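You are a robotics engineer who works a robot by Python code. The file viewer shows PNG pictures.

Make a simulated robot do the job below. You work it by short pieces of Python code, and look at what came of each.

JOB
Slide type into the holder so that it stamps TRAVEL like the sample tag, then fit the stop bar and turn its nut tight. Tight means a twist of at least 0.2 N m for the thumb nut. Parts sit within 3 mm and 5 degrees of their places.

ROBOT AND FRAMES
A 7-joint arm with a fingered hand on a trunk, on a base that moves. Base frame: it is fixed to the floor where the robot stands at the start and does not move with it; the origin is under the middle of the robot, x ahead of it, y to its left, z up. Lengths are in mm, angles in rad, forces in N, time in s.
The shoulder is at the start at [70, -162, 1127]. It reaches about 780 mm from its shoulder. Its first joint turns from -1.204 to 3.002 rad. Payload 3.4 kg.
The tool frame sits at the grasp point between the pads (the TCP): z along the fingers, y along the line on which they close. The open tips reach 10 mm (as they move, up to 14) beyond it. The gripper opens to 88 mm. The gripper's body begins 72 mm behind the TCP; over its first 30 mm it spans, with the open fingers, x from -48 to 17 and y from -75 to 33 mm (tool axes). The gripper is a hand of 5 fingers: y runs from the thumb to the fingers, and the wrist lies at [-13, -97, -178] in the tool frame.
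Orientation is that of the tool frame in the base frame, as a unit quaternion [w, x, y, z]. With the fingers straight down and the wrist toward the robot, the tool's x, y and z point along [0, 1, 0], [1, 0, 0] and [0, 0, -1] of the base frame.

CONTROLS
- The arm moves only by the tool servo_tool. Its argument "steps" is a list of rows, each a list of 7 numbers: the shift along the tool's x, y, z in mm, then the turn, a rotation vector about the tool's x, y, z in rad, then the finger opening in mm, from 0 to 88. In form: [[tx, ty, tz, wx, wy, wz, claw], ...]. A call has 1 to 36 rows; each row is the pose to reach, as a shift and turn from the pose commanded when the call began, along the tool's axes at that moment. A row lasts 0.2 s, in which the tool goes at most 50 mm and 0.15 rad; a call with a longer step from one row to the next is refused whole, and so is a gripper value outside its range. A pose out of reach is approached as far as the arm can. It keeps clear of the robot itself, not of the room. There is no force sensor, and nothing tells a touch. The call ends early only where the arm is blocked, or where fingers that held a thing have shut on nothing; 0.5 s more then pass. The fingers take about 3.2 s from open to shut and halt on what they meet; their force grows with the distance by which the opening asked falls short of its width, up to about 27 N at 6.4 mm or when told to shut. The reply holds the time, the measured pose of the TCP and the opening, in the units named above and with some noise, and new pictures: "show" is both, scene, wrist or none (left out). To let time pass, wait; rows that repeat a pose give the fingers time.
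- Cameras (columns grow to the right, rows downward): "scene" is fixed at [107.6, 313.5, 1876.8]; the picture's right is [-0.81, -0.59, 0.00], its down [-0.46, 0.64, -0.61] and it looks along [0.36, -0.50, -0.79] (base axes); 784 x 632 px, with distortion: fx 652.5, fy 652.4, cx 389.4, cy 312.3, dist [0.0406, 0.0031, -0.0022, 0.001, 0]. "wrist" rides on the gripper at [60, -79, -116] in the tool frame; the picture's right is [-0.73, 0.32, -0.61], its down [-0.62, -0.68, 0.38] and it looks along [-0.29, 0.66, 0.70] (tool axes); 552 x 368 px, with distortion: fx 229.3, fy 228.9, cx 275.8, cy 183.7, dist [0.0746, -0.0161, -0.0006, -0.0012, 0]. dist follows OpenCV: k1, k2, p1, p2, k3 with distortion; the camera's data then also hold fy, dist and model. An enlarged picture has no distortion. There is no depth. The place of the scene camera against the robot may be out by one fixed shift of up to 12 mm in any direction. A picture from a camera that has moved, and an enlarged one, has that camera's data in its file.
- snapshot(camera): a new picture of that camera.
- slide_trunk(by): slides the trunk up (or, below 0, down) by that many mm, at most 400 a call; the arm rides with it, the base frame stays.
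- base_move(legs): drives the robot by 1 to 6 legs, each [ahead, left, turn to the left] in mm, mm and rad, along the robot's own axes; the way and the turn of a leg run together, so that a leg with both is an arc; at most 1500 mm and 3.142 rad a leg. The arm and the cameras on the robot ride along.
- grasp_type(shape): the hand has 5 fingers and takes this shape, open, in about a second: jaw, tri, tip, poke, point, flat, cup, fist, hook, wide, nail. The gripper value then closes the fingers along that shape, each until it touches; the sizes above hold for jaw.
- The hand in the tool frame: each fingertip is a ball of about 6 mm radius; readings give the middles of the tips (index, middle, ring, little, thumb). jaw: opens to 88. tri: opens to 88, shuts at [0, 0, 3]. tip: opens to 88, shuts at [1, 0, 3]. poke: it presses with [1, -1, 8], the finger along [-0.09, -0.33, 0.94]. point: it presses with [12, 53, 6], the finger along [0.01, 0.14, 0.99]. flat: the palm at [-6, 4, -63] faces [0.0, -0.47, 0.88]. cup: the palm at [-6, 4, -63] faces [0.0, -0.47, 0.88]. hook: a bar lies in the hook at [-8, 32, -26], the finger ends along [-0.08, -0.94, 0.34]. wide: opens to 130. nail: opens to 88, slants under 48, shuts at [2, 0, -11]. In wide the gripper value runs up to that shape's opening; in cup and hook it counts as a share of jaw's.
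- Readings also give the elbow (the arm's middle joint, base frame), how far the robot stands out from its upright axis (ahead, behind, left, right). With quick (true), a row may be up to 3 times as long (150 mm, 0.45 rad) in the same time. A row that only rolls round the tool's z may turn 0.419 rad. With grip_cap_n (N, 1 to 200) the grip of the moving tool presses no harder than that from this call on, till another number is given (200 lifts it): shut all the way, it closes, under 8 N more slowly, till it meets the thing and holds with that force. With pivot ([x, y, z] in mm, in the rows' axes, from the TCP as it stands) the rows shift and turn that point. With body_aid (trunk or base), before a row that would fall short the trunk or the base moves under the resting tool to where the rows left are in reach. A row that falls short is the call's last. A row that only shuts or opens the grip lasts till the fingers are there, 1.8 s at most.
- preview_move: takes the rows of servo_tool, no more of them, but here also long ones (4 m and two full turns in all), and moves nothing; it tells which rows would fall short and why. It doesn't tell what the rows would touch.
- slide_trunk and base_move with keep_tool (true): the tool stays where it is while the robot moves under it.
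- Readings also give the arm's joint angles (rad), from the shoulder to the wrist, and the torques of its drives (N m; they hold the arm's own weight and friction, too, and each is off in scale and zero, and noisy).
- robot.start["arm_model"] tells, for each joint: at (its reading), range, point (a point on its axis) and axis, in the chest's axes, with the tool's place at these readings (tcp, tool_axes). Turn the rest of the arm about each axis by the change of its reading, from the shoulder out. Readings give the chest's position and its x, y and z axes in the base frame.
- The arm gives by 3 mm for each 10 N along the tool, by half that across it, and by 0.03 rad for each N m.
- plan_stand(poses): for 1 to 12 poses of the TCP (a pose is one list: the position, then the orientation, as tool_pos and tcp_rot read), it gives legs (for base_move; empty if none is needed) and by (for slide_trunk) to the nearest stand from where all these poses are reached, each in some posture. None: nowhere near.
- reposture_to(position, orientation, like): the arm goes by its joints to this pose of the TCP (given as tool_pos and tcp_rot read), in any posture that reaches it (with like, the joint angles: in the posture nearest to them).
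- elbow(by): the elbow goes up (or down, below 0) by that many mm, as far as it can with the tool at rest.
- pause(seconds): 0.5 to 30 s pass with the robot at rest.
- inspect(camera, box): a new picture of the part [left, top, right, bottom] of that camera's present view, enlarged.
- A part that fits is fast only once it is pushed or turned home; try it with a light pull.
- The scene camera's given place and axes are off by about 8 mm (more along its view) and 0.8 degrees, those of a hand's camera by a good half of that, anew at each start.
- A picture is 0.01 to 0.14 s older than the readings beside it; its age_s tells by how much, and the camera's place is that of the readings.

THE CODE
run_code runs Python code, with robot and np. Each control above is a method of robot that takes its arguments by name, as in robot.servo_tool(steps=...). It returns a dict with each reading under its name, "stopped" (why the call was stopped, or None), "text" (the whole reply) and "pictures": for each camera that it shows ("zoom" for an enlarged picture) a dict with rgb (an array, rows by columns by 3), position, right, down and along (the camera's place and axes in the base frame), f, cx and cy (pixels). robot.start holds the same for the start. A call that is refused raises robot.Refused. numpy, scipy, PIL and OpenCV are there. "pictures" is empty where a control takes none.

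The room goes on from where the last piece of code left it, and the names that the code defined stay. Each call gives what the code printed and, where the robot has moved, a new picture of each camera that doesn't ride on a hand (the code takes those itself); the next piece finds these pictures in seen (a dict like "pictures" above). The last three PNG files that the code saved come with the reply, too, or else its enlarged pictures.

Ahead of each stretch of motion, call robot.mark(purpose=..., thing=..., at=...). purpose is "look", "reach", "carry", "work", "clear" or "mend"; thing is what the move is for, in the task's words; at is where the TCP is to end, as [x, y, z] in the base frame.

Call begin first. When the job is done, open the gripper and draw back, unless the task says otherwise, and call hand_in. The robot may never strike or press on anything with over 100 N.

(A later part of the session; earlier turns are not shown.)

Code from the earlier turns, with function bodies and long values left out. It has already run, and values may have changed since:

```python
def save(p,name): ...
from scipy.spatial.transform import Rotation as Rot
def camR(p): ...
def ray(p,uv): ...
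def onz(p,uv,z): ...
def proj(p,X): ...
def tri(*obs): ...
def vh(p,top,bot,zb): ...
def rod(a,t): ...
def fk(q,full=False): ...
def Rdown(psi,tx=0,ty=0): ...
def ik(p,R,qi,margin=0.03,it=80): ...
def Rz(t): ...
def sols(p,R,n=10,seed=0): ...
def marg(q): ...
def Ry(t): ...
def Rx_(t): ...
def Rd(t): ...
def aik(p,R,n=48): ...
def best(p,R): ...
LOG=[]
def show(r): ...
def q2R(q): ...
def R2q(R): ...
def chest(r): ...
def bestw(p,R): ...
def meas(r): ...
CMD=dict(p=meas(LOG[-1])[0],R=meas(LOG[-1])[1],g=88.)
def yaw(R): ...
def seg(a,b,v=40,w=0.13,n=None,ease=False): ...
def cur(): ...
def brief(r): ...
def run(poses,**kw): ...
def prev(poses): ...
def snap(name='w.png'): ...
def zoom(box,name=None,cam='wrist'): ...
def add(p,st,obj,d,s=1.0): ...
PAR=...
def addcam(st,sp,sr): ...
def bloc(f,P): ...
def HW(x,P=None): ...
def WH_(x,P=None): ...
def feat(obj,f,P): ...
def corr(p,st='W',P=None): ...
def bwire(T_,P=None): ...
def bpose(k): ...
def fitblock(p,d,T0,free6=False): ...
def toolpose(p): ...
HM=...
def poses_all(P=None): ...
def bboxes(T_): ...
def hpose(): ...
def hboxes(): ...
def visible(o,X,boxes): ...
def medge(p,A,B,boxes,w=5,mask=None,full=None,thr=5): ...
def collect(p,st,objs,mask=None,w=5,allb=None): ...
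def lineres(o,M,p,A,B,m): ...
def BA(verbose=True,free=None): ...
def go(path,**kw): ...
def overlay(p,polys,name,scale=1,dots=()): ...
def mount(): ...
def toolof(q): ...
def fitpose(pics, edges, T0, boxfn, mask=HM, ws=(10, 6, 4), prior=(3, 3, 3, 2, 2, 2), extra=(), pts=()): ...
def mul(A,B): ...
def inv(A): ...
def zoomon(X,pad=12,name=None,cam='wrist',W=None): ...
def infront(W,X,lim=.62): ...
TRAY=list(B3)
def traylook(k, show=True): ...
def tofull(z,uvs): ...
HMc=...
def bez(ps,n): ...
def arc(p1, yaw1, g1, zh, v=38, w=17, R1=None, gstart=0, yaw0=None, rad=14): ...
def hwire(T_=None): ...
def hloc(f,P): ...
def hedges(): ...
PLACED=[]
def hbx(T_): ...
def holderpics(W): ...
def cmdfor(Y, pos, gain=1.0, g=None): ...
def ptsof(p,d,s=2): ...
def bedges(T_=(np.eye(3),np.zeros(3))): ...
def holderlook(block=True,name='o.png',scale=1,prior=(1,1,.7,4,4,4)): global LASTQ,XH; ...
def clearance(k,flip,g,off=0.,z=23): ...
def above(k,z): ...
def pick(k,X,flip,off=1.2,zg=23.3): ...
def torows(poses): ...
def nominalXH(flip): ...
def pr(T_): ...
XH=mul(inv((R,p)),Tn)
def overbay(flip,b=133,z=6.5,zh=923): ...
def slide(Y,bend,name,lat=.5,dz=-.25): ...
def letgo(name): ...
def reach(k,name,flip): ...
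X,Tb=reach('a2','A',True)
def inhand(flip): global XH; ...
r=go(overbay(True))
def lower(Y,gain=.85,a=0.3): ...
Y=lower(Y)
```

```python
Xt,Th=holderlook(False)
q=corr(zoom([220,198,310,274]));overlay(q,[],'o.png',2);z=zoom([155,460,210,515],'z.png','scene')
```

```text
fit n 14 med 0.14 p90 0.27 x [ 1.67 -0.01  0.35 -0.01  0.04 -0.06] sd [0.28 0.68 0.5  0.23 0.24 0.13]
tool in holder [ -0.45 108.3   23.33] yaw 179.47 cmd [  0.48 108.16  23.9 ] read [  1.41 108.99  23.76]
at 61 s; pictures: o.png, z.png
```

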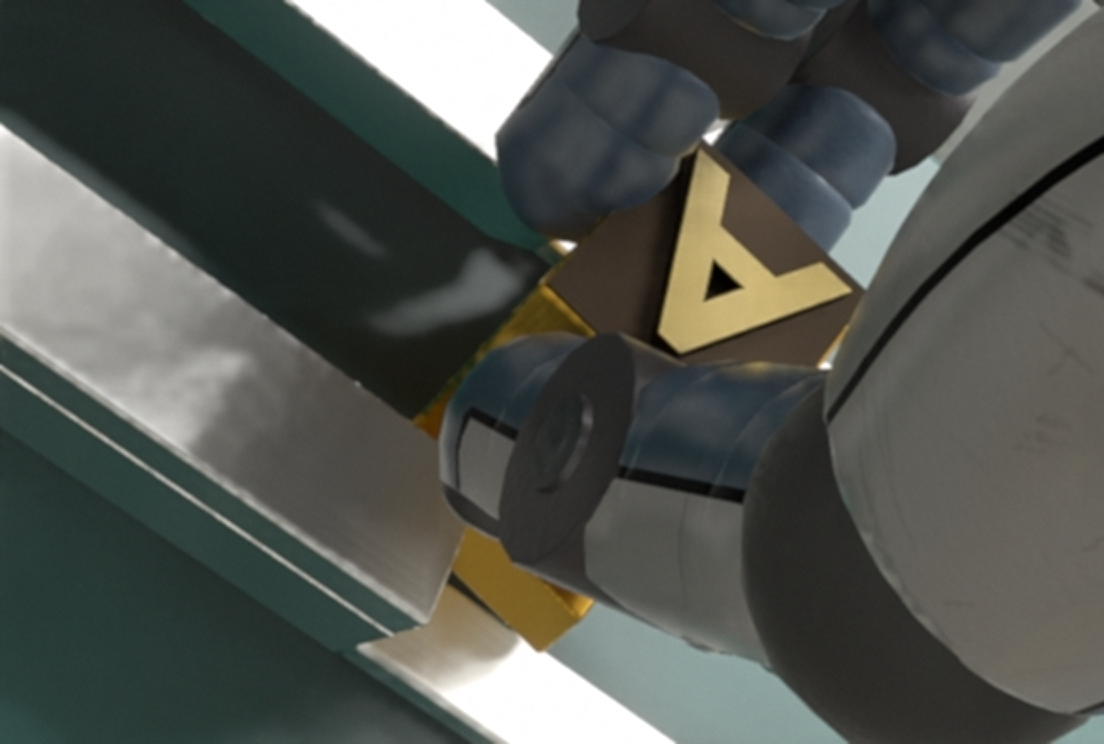

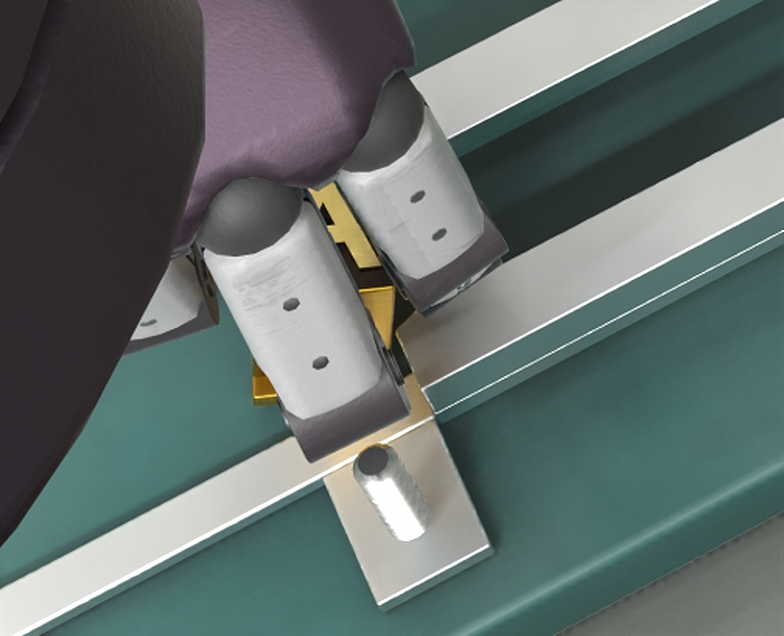

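```python
W=corr(snap(None));p,R=toolof(W);zs=corr(z,'S')
# scene camera expressed in the wrist-fit frame
G=mul(Th,inv(hpose()))
def movecam(c,G):
    c=dict(c);Rc=G[0]@camR(c);c['position']=G[0]@c['position']+G[1];c['right'],c['down'],c['along']=Rc.T;return c
zs2=movecam(zs,G)
T0=mul(Th,(Rot.from_rotvec([15,0,-15],degrees=True).as_matrix(),np.array([0,120,2.])))
Tn=fitpose([q],bedges(),T0,bboxes,ws=(0,),prior=(9,9,9,30,30,30),pts=ptsof(q,dict(BR=(700,138),BL=(868,293),TR=(543,280),TLfb=(541,651),TLft=(582,617)))+ptsof(zs2,dict(BR=(392,289),BLft=(253,399)),1))
Yn=mul(inv(Th),Tn);pr(Yn);print({f:Yn[0]@bloc(f,PAR)+Yn[1] for f in('BLfb','BRfb','BRft','TLfb','TRfb','TRft','BR','TR','BL','TL')})
print(Xt[1]+np.array(LOG[-1]['fingertips'])@Xt[0].T)
overlay(q,bwire(Tn)+hwire(Th),'o.png',2);overlay(zs2,bwire(Tn),'z.png')
```

```text
fit n 0 med 0.98 p90 3.52 x [ 0.23 -0.91  0.87  0.75 -3.6  -3.47] sd [0.08 0.06 0.12 0.28 0.4  0.29]
[  0.78 118.79   2.63] [ 15.28  -3.21 -18.92]
{'BLfb': array([ -8.63, 130.98,   4.83]), 'BRfb': array([-14.11, 115.02,   0.15]), 'BRft': array([-14.35, 114.41,   2.53]), 'TLfb': array([ 15.66, 122.56,   5.12]), 'TRfb': array([ 10.18, 106.6 ,   0.43]), 'TRft': array([  9.55, 104.97,   6.72]), 'BR': array([-13.85, 107.29,  26.18]), 'TR': array([  4.66, 100.87,  26.39]), 'BL': array([ -8.37, 123.24,  30.87]), 'TL': array([ 10.14, 116.83,  31.08])}
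[[ -8.03 102.    21.2 ]
 [-14.69 117.47  20.74]
 [  4.23 128.99  78.85]
 [  4.56 139.44  83.27]
 [ 11.12 107.83  20.54]]
at 61 s; pictures: o.png, z.png
```

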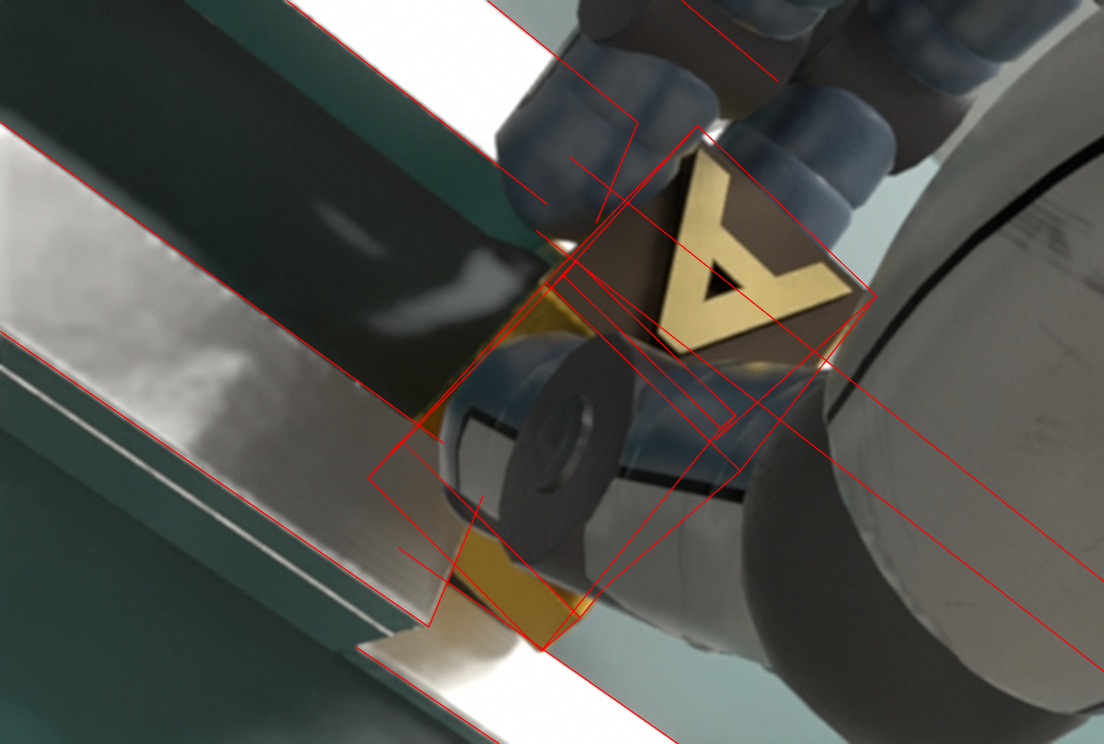

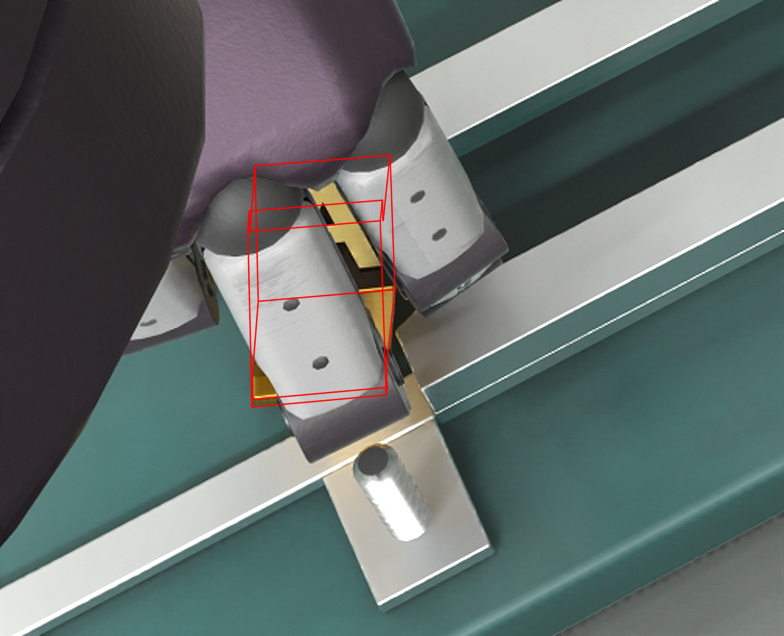

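```python
XH=mul(inv((R,p)),Tn)
piv=np.array([0,-PAR['bw']/2,0]);e0=Yn[0]@piv+Yn[1]
Rt_=Rot.from_rotvec([11,0,0],degrees=True).as_matrix();dv=Rot.from_matrix(Rt_@Yn[0].T).as_rotvec();print(np.degrees(dv),e0)
Rh=hpose()[0];pw=CMD['p']+Rh@(e0-Xt[1]);path=[]
for s,sb in((.15,.25),(.4,.55),(.7,.8),(.9,.95),(1,1)):
    dR=Rh@Rot.from_rotvec(dv*s).as_matrix()@Rh.T;de=(np.array([0,118.5,.7])-e0)*[s,sb,sb]
    path.append((pw+Rh@de+dR@(CMD['p']-pw),dR@CMD['R'],0))
robot.mark(purpose='mend',thing='type A',at=[float(v) for v in path[-1][0]])
r=go(path);print(r['fingertips'])
Xt,Th=holderlook(False)
q=corr(zoom([220,198,310,274]));p,R=toolof(q);overlay(q,bwire(mul((R,p),XH)),'o1.png');overlay(q,[],'o.png',2);z=zoom([155,460,210,515],'z.png','scene');pr(mul(Xt,XH))
```

```text
[-4.38  1.38 19.09] [ -1.96 110.81   0.29]
t 62.4 stop None p [607.5 160.8 888.3] yaw 176.12 tilt [-2.46 -3.24] dp [-0.91 -0.44 -1.01] open 14.0 q [ 1.15  0.8  -2.21  1.51 -1.36  1.15  0.7 ] tq [7.22 2.77 2.81 0.9  0.23 0.5  0.01]
[[7.0, 7.8, 2.0], [-7.7, 15.0, 3.4], [-21.4, -4.1, -55.3], [-31.9, -4.3, -59.6], [0.4, -11.6, 2.7]]
  fit n 18 med 0.12 p90 0.34 x [ 3.23 -0.68  0.87  0.04  0.05  0.21] sd [0.27 0.16 0.37 0.18 0.21 0.15]
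tool in holder [  1.64 117.2   22.93] yaw -161.48 cmd [  3.43 118.3   24.37] read [  2.76 117.55  23.36]
[ -0.8  125.79   1.48] [10.85 -0.18  0.08]
at 62 s; pictures: scene, o1.png, o.png, z.png
```

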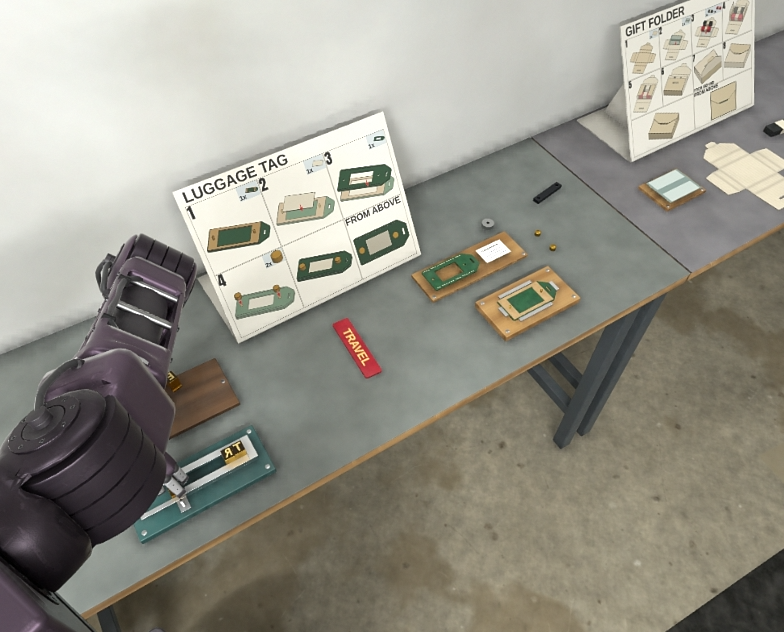

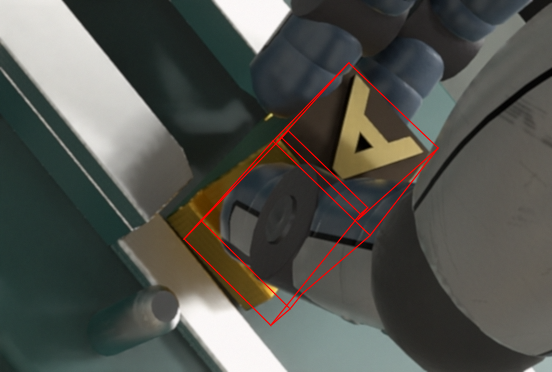

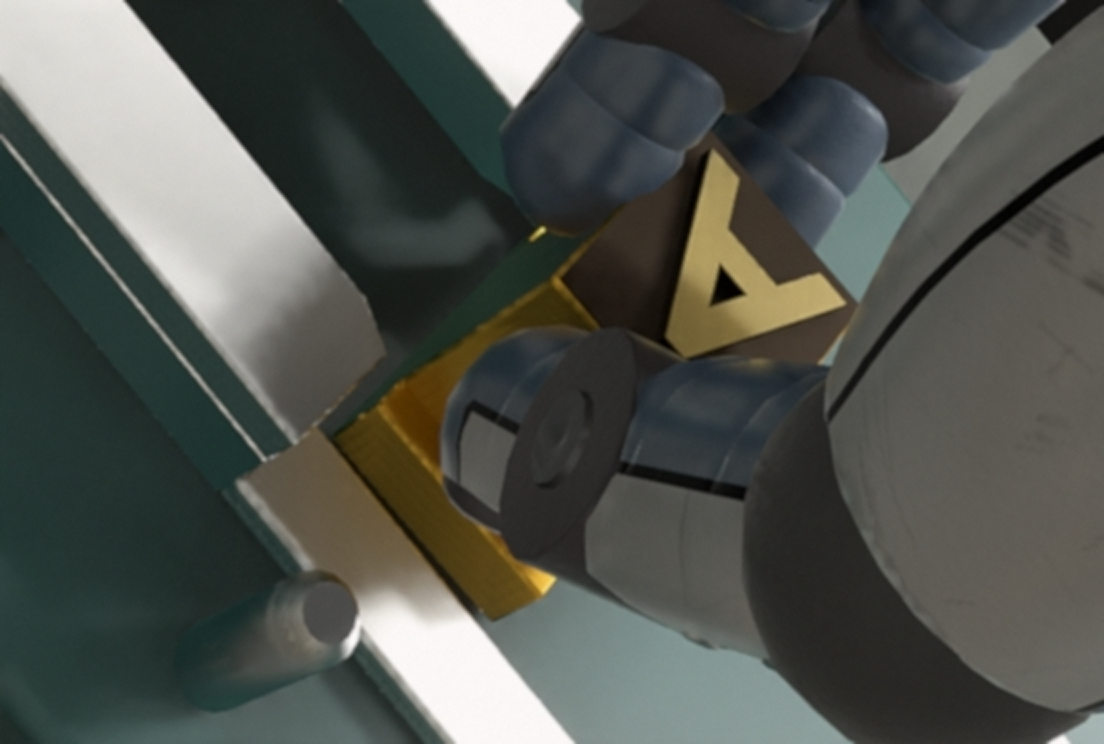

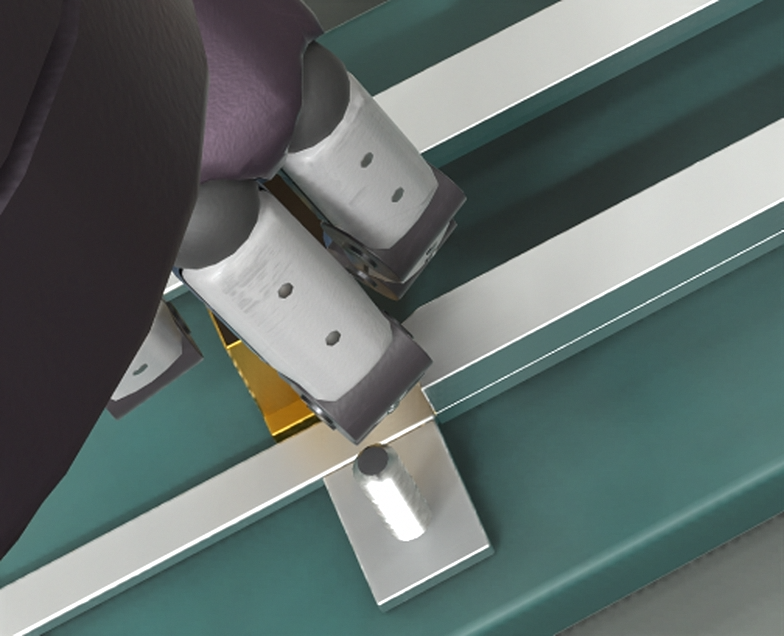

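```python
r=go([(CMD['p'],CMD['R'],27)]);print(r['fingertips'])
Xt,Th=holderlook(False)
q=corr(zoom([220,198,310,274]));overlay(q,[],'o.png',2);z=zoom([155,460,210,515],'z.png','scene')
Tb=fitpose([q],bedges(),mul(Th,(np.eye(3),np.array([0,123.,0]))),bboxes,mask=HM,ws=(20,12,6,3),prior=(1,4,.2,.3,.3,4),extra=hbx(Th));pr(mul(inv(Th),Tb));overlay(q,bwire(Tb),'o1.png')
```

```text
t 63.7 stop None p [607.7 160.9 888.7] yaw 176.12 tilt [-2.46 -3.24] dp [-0.71 -0.34 -0.61] open 27.7 q [ 1.15  0.8  -2.21  1.51 -1.36  1.15  0.7 ] tq [6.62 3.26 2.85 0.7  0.26 0.38 0.03]
[[7.2, 18.9, 3.7], [-7.3, 19.9, 2.1], [-20.8, -5.5, -48.9], [-29.9, -7.4, -52.9], [-0.1, -19.5, 2.8]]
  fit n 18 med 0.15 p90 0.37 x [ 3.02 -0.58  0.69 -0.06  0.09  0.15] sd [0.27 0.16 0.37 0.18 0.21 0.15]
tool in holder [  1.95 117.2   23.53] yaw -161.42 cmd [  3.43 118.3   24.37] read [  2.9  117.72  23.76]
  fit n 8 med 0.48 p90 2.23 x [-0.64 -0.88  0.1   0.15 -0.27  0.42] sd [0.17 0.08 0.19 0.24 0.26 0.41]
[ -0.58 122.16   0.1 ] [ 0.15 -0.27  0.42]
at 64 s; pictures: scene, o.png, z.png, o1.png
```

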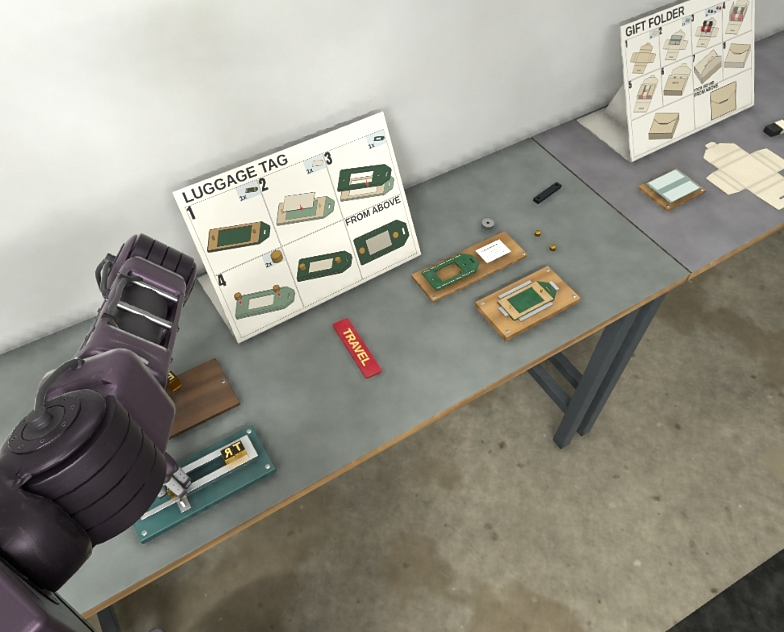

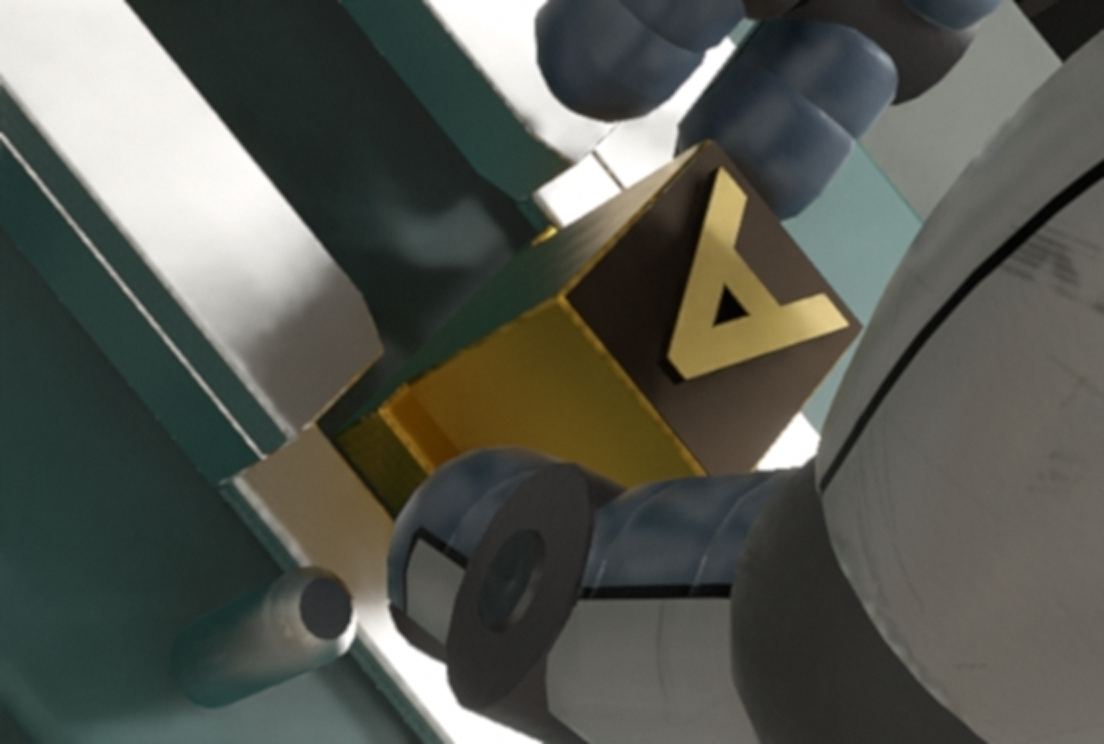

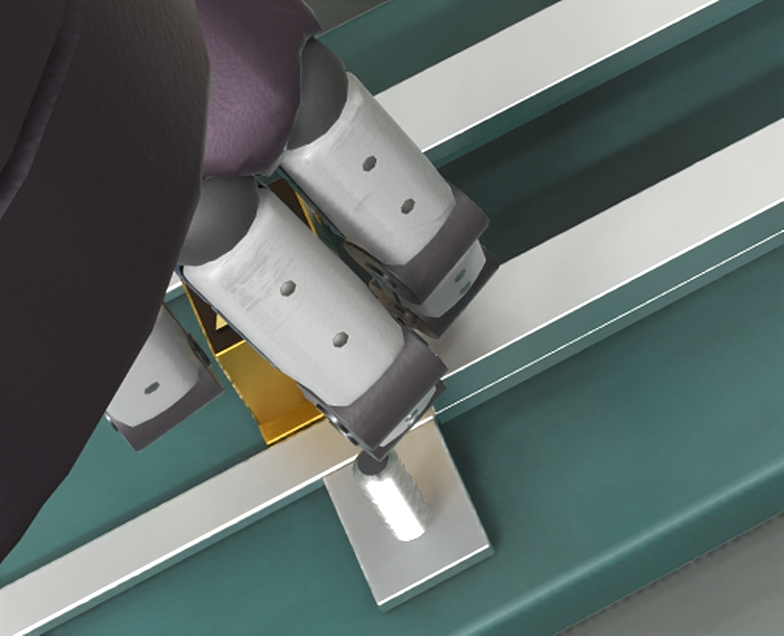

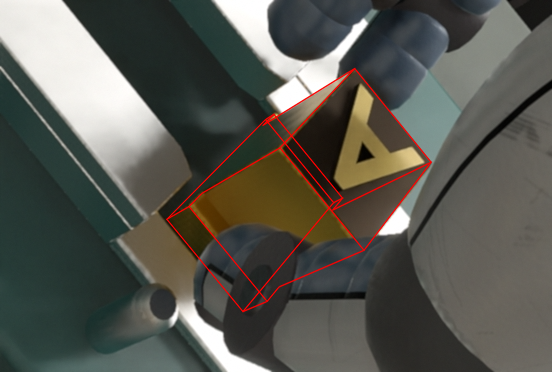

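```python
Ya=mul(inv(Th),Tb)
tg=(HW([0.6,122.7,24.0]),Rdown(PAR['hyaw']+180.2),27)
r=go(seg(cur(),tg,n=3));Xt,Th=holderlook(False)
d=np.array([-1.1,122.6,23.2])-Xt[1];print(d);d=np.clip(d,-1.5,1.5)*[.7,.8,.5]
pc=CMD['p']+hpose()[0]@d
r=go([(pc,CMD['R'],24),(pc,CMD['R'],0)]);print(r['fingertips'])
XH=nominalXH(True);Y,Th=holderlook(scale=2,prior=(1,1,.5,2,2,3))
```

```text
t 64.7 stop None p [607.4 166.3 888.1] yaw 157.83 tilt [ 0.38 -0.16] dp [-0.07 -0.09 -0.84] open 27.7 q [ 1.1   0.92 -2.13  1.53 -1.25  1.01  0.78] tq [5.86 4.51 3.29 0.95 0.4  0.24 0.04]
  fit n 21 med 0.23 p90 0.47 x [ 2.13 -1.96  0.31 -0.02  0.    0.06] sd [0.19 0.18 0.33 0.17 0.2  0.11]
tool in holder [ -0.85 122.19  22.53] yaw -179.70 cmd [  0.6 122.7  24. ] read [  0.57 122.59  23.16]
[-0.25  0.41  0.67]
t 66.3 stop None p [607.4 165.7 888.7] yaw 157.82 tilt [ 0.16 -0.03] dp [-0.04 -1.06 -0.57] open 15.0 q [ 1.1   0.92 -2.13  1.53 -1.25  1.01  0.78] tq [6.25 3.97 3.09 0.73 0.34 0.37 0.02]
[[7.0, 13.3, 2.6], [-6.6, 11.3, 3.4], [-20.6, -5.9, -50.8], [-29.5, -6.5, -54.9], [-0.3, -15.2, 1.4]]
  fit n 8 med 0.24 p90 0.84 x [-0.23  0.34 -0.    0.33  0.16 -0.93] sd [0.2  0.16 0.32 0.39 0.31 0.38]
  fit n 25 med 0.19 p90 0.51 x [ 2.1  -1.84  0.76  0.08  0.01  0.15] sd [0.19 0.17 0.33 0.16 0.19 0.11]
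tool in holder [ -1.14 122.82  22.49] yaw -179.68 cmd [  0.43 123.03  24.33] read [  0.8  122.04  23.76]
in hand [-0.42 -0.94 23.3 ] block in holder [ -0.04 123.27  -0.8 ] [ 0.39 -0.23 -0.61]
at 66 s; pictures: scene, o.png
```

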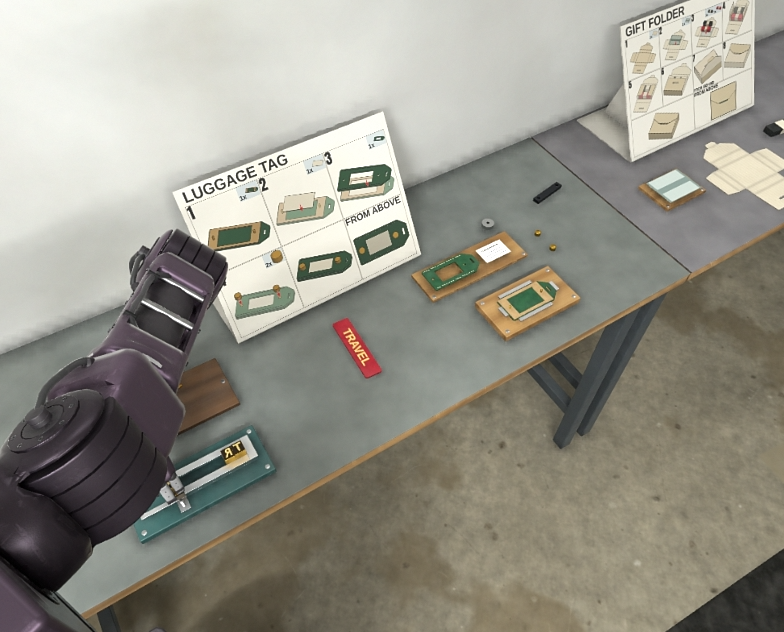

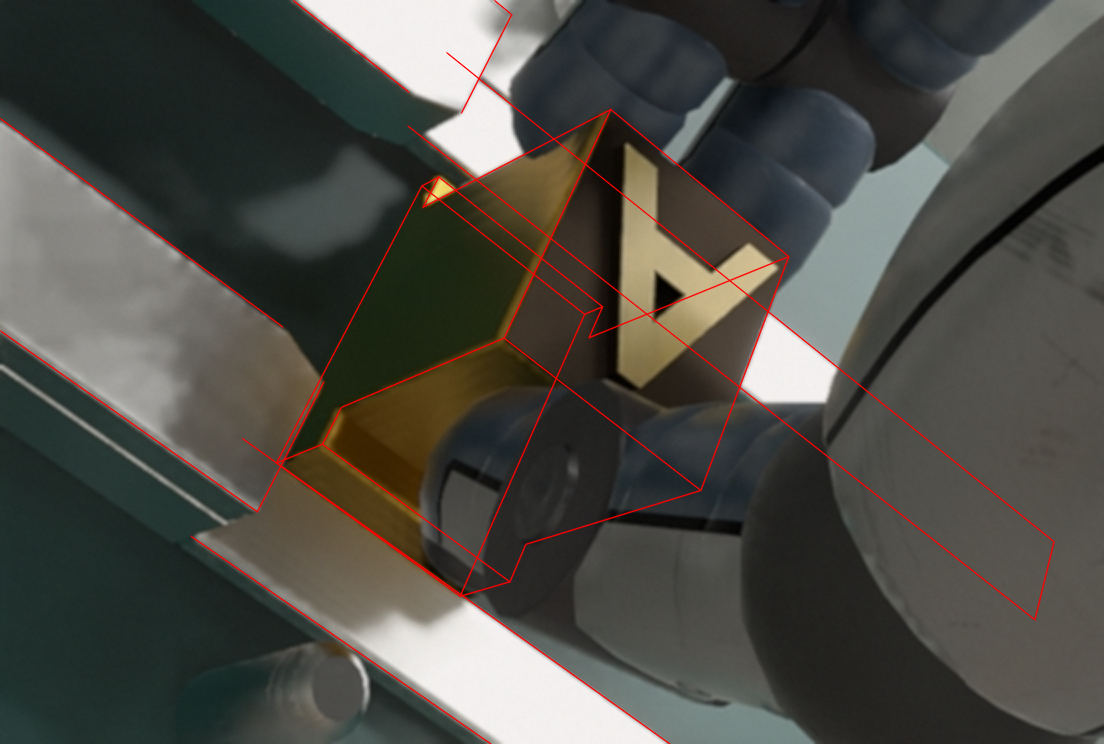

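```python
def slide(Y,bend,name,lat=.5,dz=0.):
    c=WH_(CMD['p']);a=c[0]-lat*Y[1][0];z=c[2]-max(Y[1][2],0)*.6+dz;db=c[1]-Y[1][1];R1=CMD['R'].copy();X0=XH
    robot.mark(purpose='work',thing='type '+name,at=[float(v) for v in HW([a,bend+db,z])])
    b0=Y[1][1];be=112.;n=int(np.ceil((b0-be)/3.2))
    r=go([(HW([a,b+db,z]),R1,0) for b in np.linspace(b0,be,n+1)[1:]]);print(r['fingertips'])
    Y1,Th=holderlook(scale=1,prior=(.7,.7,.4,3,2,3),name='o1.png')
    d=mul(inv(X0),XH);ang=np.degrees(Rot.from_matrix(d[0]).magnitude());print('moved in hand',d[1],ang)
    if Y1[1][1]>be+2.5 or ang>4: raise RuntimeError('check entry')
    return slide2(Y1,bend)
def slide2(Y1,bend):
    a,b,z=WH_(CMD['p']);R1=CMD['R'].copy();be=Y1[1][1]
    db=b-be;a-=.4*Y1[1][0];e=bend-1.3
    n=int(np.ceil((be-e)/11))+2;s=np.arange(1,n+1)/n;s=.35*s+.65*(3*s**2-2*s**3)
    r=go([(HW([a,be+(e-be)*t+db,z+.1]),R1,0) for t in s]);print(r['fingertips'])
    Xt,Th=holderlook(False);q=corr(zoom([190,170,340,300]));overlay(q,hwire(Th)+sum([bwire(mul(Th,(np.eye(3),np.array([0,b,0]))))[:1] for b in PLACED+[bend]],[]),'o.png',2)
    return Xt,Th
Xt,Th=slide(Y,8.76+2*17.55,'A')
```

```text
t 67.5 stop None p [602.5 155.4 887.4] yaw 157.82 tilt [ 0.16 -0.03] dp [-0.66 -0.93 -1.87] open 15.3 q [ 1.09  0.94 -2.13  1.53 -1.25  1.01  0.75] tq [ 5.86  4.62  3.13 -0.05  0.04  0.26  0.  ]
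[[7.6, 12.4, 3.4], [-6.6, 11.3, 3.4], [-21.3, -5.1, -55.2], [-31.3, -5.0, -59.0], [-0.3, -15.2, 1.4]]
  fit n 6 med 0.20 p90 0.45 x [-0.05  0.19  0.09  0.4   0.41  0.45] sd [0.31 0.21 0.33 0.49 0.53 0.38]
  fit n 16 med 0.18 p90 0.40 x [ 1.29 -0.71  0.25  0.    0.05  0.08] sd [0.28 0.62 0.48 0.22 0.23 0.12]
tool in holder [ -1.13 111.59  22.63] yaw -179.74 cmd [  0.45 111.76  24.33] read [  0.19 110.65  22.46]
in hand [-0.7  -0.79 23.21] block in holder [ -0.2  112.35  -0.58] [ 0.87  0.21 -0.22]
moved in hand [-0.15  0.28  0.09] 0.7294502526601444
t 69.6 stop None p [577.1  94.4 889. ] yaw 157.82 tilt [0.44 0.16] dp [ 0.45  2.62 -0.37] open 13.7 q [ 1.06  1.08 -2.12  1.49 -1.24  1.03  0.58] tq [ 4.45  8.96  1.49 -1.1  -0.51  0.94  0.18]
[[6.9, 12.8, 2.9], [-6.8, 12.4, 3.1], [-21.3, -4.0, -55.5], [-31.3, -5.0, -59.0], [-0.2, -13.7, 1.8]]
  fit n 20 med 0.28 p90 0.64 x [ 1.74 -0.54  0.38  0.18  0.14  0.01] sd [0.25 0.52 0.46 0.13 0.2  0.08]
tool in holder [-1.16 43.5  24.46] yaw -179.65 cmd [ 0.53 41.98 24.43] read [-0.06 44.57 24.06]
at 70 s; pictures: scene, o1.png, o.png
```

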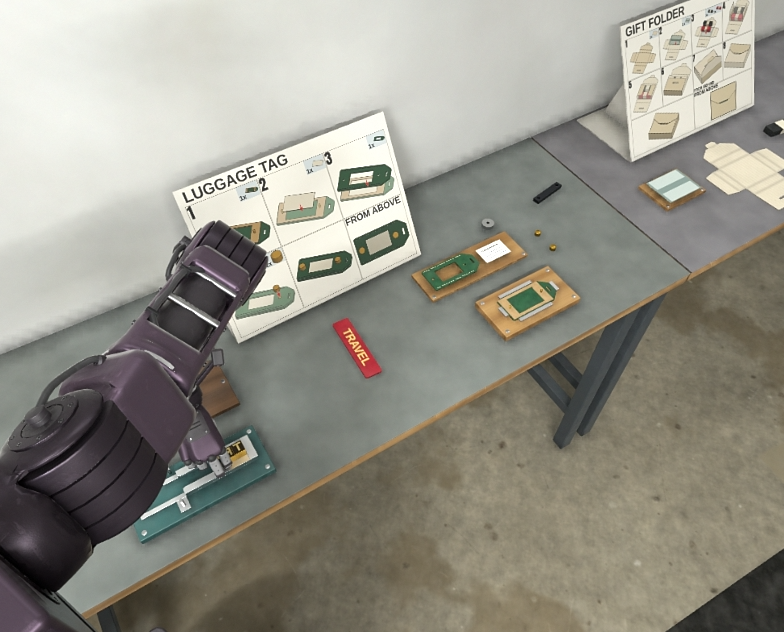

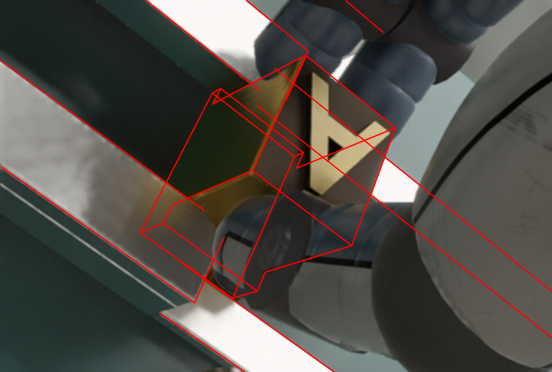

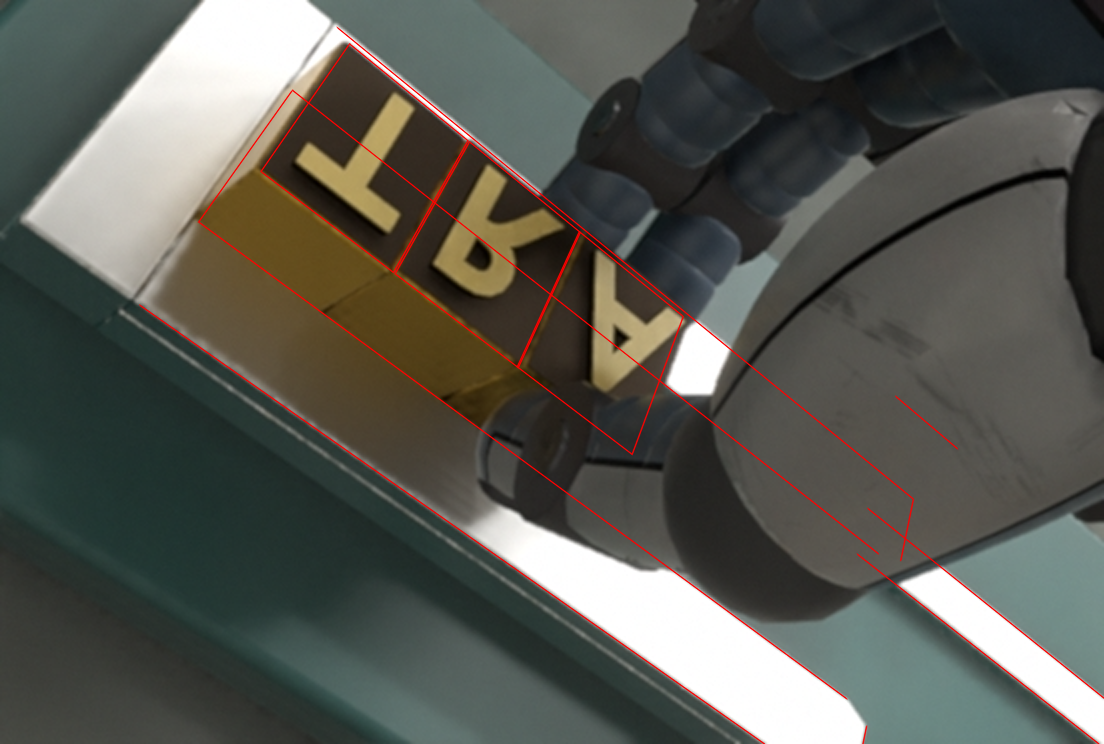

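```python
PLACED[:]=[8.76,26.3,43.85]
robot.mark(purpose='clear',thing='type A',at=[float(v) for v in CMD['p']+[0,0,25]])
def letgo(name):
    robot.mark(purpose='clear',thing='type '+name,at=[float(v) for v in CMD['p']+[0,0,25]])
    pc=CMD['p']+hpose()[0]@[0,1.3,0]
    go([(pc,CMD['R'],30)]*3)
letgo('A');X,Tb=reach('V','V',True);snap();z=zoom([200,415,280,485],'z.png','scene')
```

```text
t 70.6 stop None p [575.4  91.2 889.6] yaw 157.82 tilt [ 0.32 -0.06] dp [-1.75 -1.78  0.23] open 29.9 q [ 1.06  1.08 -2.12  1.49 -1.24  1.03  0.58] tq [5.28 5.07 2.68 0.37 0.23 0.36 0.  ]
t 76.8 stop None p [775.   85.2 903.5] yaw -12.50 tilt [0. 0.] dp [-1.32  0.58  1.34] open 29.9 q [ 0.84  1.11 -1.74  1.58  0.1  -0.59  1.73] tq [ 5.83  7.11  4.02  0.54 -0.22  0.04 -0.01]
[[6.2, 20.9, 3.0], [-7.0, 21.4, 3.2], [-21.0, -6.5, -46.9], [-31.2, -6.9, -51.9], [0.9, -21.5, 1.8]]
['V', 'L', 's2', 'k2']
  fit n 43 med 0.50 p90 1.36 x [ 0.1   0.64  0.37  0.31  0.26 -0.  ] sd [0.03 0.03 0.1  0.1  0.09 0.04]
  fit n 8 med 0.31 p90 0.60 x [-0.04  0.04 -0.   -0.02 -0.   -0.02] sd [0.07 0.07 0.1  0.1  0.09 0.38]
tool in V [-0.19 -0.13 41.97] yaw -179.89 tilt [-0.42  0.17]
at 77 s; pictures: scene, o.png, w.png, z.png
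```

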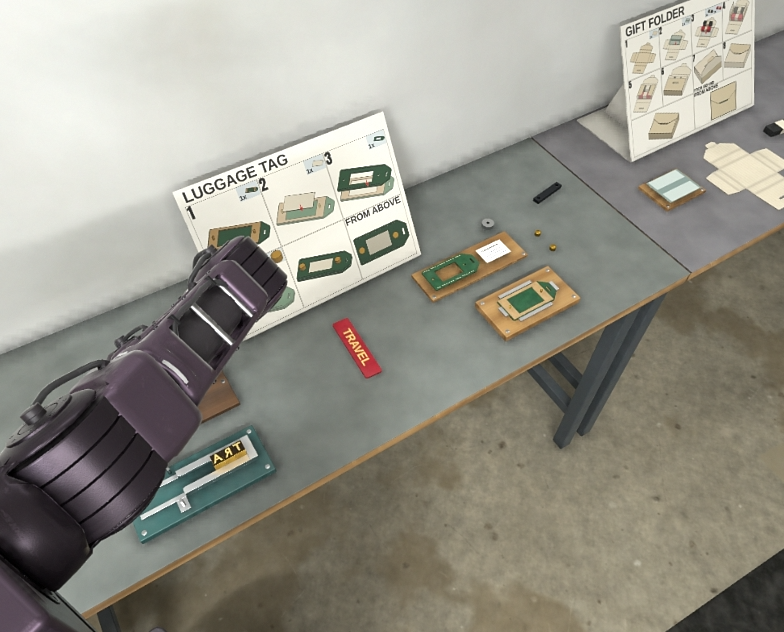

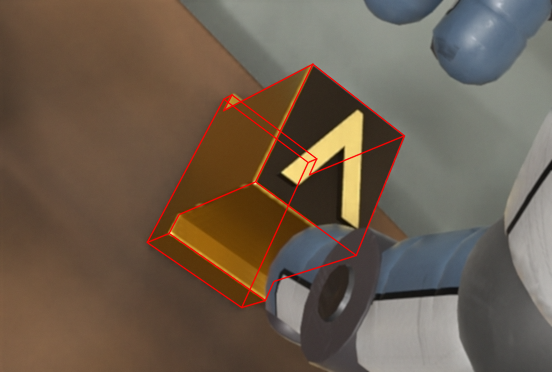

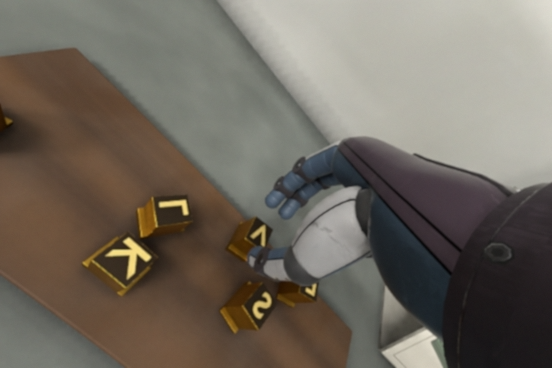

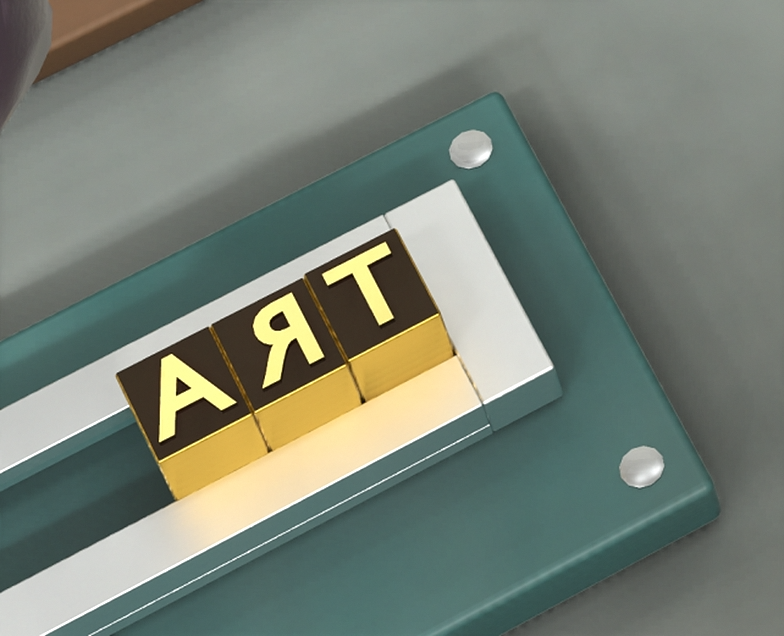

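```python
def pick(k,X,flip,off=1.2,zg=23.3):
    Rb,tb=bpose(k);s=-1 if flip else 1
    dy=(180 if flip else 0)-yaw(X[0]);dy=(dy+180)%360-180
    R1=Rz(np.radians(dy))@CMD['R'];p0=CMD['p'].copy();f=lambda o,z:p0+Rb@(np.array([s*o,.3,z])-X[1])
    go([(f(off,36),R1,CMD['g']),(f(off,28),R1,CMD['g']),(f(off,zg),R1,CMD['g'])])
    X2,_=traylook(k,False);d=np.array([s*1.0,.3,zg])-X2[1]
    if np.linalg.norm(d)>3.5: raise RuntimeError('check place')
    pc=CMD['p']+Rb@(d*[.8,.9,.5])
    r=go([(pc,R1,26),(pc,R1,0)]);print(r['fingertips'])
pick('V',X,True);inhand(True);TRAY.remove('V')
robot.mark(purpose='carry',thing='type V',at=[float(v) for v in HW([0,126,23.4])])
def overbay(flip,b=131,z=6.,zh=923):
    off=np.array([1.6,0,.8]) if flip else np.array([.5,0,0])
    Tt=mul(mul(hpose(),(np.eye(3),np.array([0,b,z])+off)),inv(XH));y1=yaw(Tt[0])
    return arc(Tt[1],y1,0,zh,w=7.4)
r=go(overbay(True));print(r['fingertips'])
Y,Th=holderlook(scale=2,prior=(.5,.5,.3,2,2,3))
```

```text
t 77.7 stop None p [776.9  83.9 883.4] yaw -12.50 tilt [0. 0.] dp [-0.31 -0.08 -0.08] open 29.9 q [ 0.79  1.07 -1.72  1.49  0.05 -0.55  1.76] tq [ 5.16  8.25  4.11  0.42 -0.37  0.    0.05]
['V', 'L', 's2', 'k2']
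  fit n 45 med 0.46 p90 1.51 x [-0.63 -1.25 -0.17  0.14  0.19 -0.07] sd [0.03 0.02 0.08 0.09 0.09 0.04]
  fit n 8 med 0.20 p90 0.57 x [-0.04  0.04  0.   -0.03 -0.    0.06] sd [0.08 0.07 0.1  0.09 0.1  0.36]
tool in V [-1.61  1.45 22.48] yaw -179.87 tilt [-0.39  0.09]
t 79.3 stop None p [775.1  85.  883.5] yaw -12.50 tilt [ 0.16 -0.02] dp [-1.86 -0.09 -0.39] open 15.8 q [ 0.79  1.07 -1.72  1.49  0.05 -0.56  1.76] tq [ 5.56  8.04  3.97  0.77 -0.34 -0.06  0.06]
[[7.1, 12.7, 3.0], [-7.4, 13.4, 3.0], [-20.4, -5.6, -51.0], [-29.5, -6.8, -56.4], [1.2, -14.8, 2.1]]
  fit n 8 med 0.22 p90 0.53 x [-0.46 -0.39  0.82 -0.56 -1.01 -1.25] sd [0.2  0.16 0.35 0.3  0.3  0.39]
[-0.24 -0.52  0.82] [-0.56 -1.01 -1.25]
t 85.7 stop None p [611.4 172.5 894.2] yaw 158.97 tilt [0.19 0.13] dp [ 0.27 -1.66 -0.04] open 14.7 q [ 1.13  0.9  -2.15  1.55 -1.25  1.01  0.8 ] tq [6.73 4.03 2.89 1.15 0.29 0.3  0.07]
[[7.1, 12.7, 3.0], [-7.4, 13.4, 3.0], [-21.0, -3.4, -54.9], [-30.8, -4.6, -58.9], [-1.3, -13.9, 2.1]]
  fit n 8 med 0.40 p90 1.44 x [ 0.32  0.26 -0.04  0.19  0.3   0.47] sd [0.17 0.13 0.24 0.38 0.36 0.35]
  fit n 25 med 0.23 p90 0.51 x [ 3.   -1.5   0.52  0.03  0.11  0.  ] sd [0.25 0.16 0.44 0.21 0.21 0.12]
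tool in holder [ -0.78 131.35  27.69] yaw -178.49 cmd [  1.03 131.28  29.3 ] read [  1.91 129.85  29.26]
in hand [ 0.22 -1.22 22.51] block in holder [  0.55 131.16   5.19] [-0.38 -1.    0.72]
at 86 s; pictures: scene, o1.png, o.png
```

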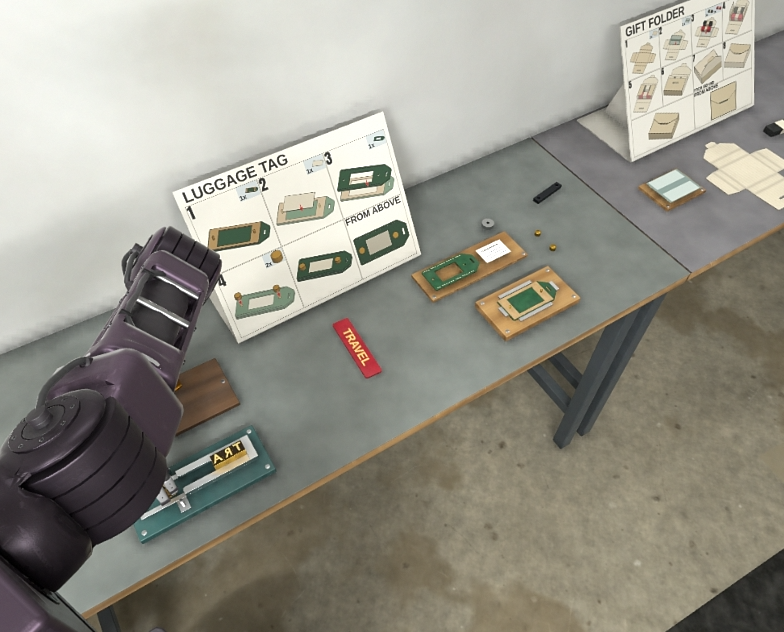

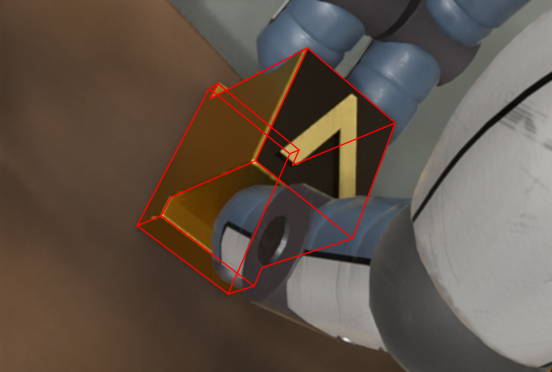

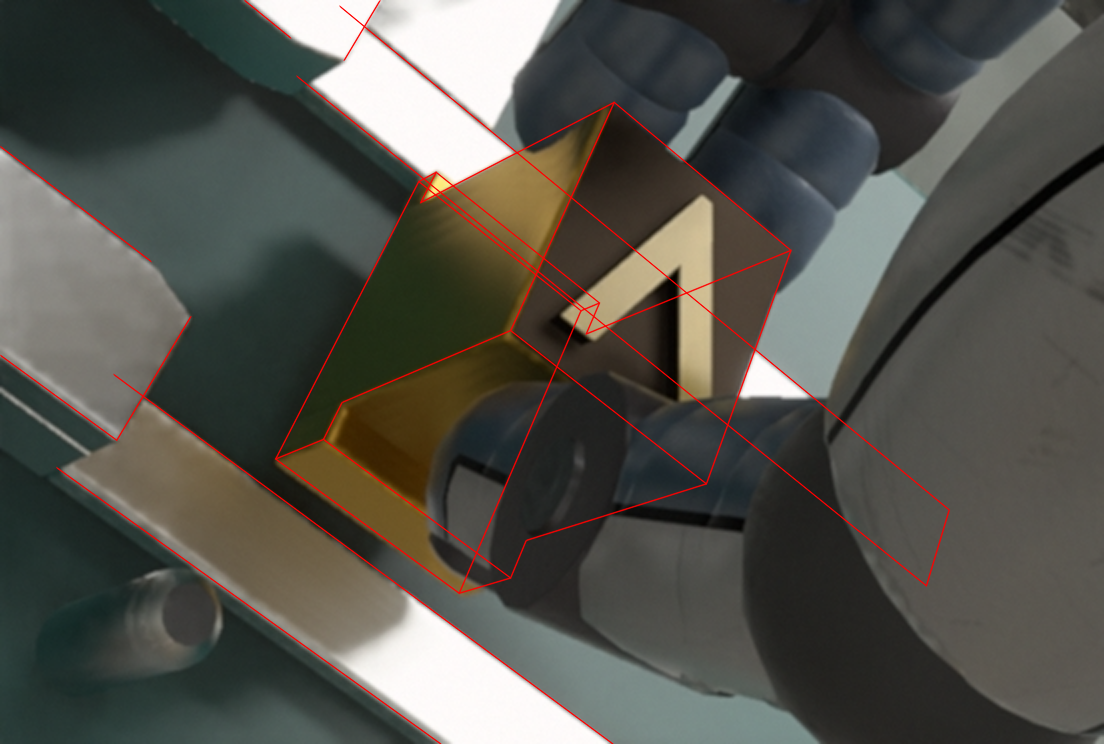

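```python
Y=lower(Y,a=.5)
Xt,Th=slide(Y,8.76+3*17.55,'V')
```

```text
t 86.8 stop None p [610.  169.4 888.4] yaw 158.24 tilt [-0.35  0.73] dp [ 0.37 -0.38 -0.57] open 14.7 q [ 1.1   0.9  -2.13  1.51 -1.22  1.02  0.75] tq [6.19 3.48 3.22 0.69 0.41 0.38 0.03]
[[7.1, 12.7, 3.0], [-7.4, 13.4, 3.0], [-21.0, -3.4, -54.9], [-30.8, -4.6, -58.9], [-1.3, -13.9, 2.1]]
  fit n 8 med 0.50 p90 1.04 x [-0.33  0.15 -0.19  0.49  0.66 -0.  ] sd [0.18 0.15 0.28 0.4  0.33 0.38]
  fit n 25 med 0.19 p90 0.59 x [ 2.62 -1.21  1.23  0.    0.06  0.08] sd [0.21 0.17 0.34 0.17 0.18 0.11]
tool in holder [ -0.24 126.79  22.45] yaw -179.35 cmd [  1.31 126.66  24.03] read [  1.79 126.45  23.46]
in hand [-0.05 -0.74 22.71] block in holder [  0.32 127.09  -0.26] [ 0.71  0.4  -0.14]
t 88.1 stop None p [601.8 154.9 888. ] yaw 158.24 tilt [-0.32  0.89] dp [-1.94 -1.   -0.97] open 14.7 q [ 1.09  0.94 -2.14  1.51 -1.22  1.02  0.72] tq [6.18 4.9  2.87 0.75 0.27 0.34 0.05]
[[7.1, 12.7, 3.0], [-7.4, 13.4, 3.0], [-21.0, -3.4, -54.9], [-30.8, -4.6, -58.9], [-1.3, -13.9, 2.1]]
  fit n 6 med 0.27 p90 0.62 x [ 0.04 -0.09 -0.04 -0.67 -0.26 -0.19] sd [0.31 0.2  0.33 0.46 0.52 0.37]
  fit n 16 med 0.15 p90 0.31 x [ 2.44 -1.42  1.12 -0.03  0.11  0.12] sd [0.29 0.64 0.47 0.22 0.23 0.13]
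tool in holder [ -1.13 109.81  22.33] yaw -179.37 cmd [  1.14 111.58  24.03] read [ -0.27 109.92  23.06]
in hand [ 0.2  -0.84 22.75] block in holder [ -0.47 109.92  -0.42] [ 0.18  0.13 -0.35]
moved in hand [ 0.1  -0.24 -0.04] 0.7484705287910669
t 89.8 stop None p [585.1 111.1 888. ] yaw 158.24 tilt [-0.26  0.79] dp [ 0.16  1.33 -1.07] open 14.7 q [ 1.07  1.03 -2.13  1.48 -1.22  1.03  0.59] tq [ 5.06  6.77  2.21 -0.69 -0.38  0.6   0.06]
[[7.1, 12.7, 3.0], [-7.4, 13.4, 3.0], [-21.0, -3.4, -54.9], [-30.8, -4.6, -58.9], [-1.3, -13.9, 2.1]]
  fit n 19 med 0.22 p90 0.79 x [ 1.52 -1.64  0.3   0.32 -0.12 -0.01] sd [0.17 0.15 0.28 0.18 0.19 0.11]
tool in holder [-0.45 63.07 22.65] yaw -179.29 cmd [ 1.33 61.77 24.13] read [ 0.98 63.06 23.06]
at 90 s; pictures: scene, o2.png, o1.png, o.png
```

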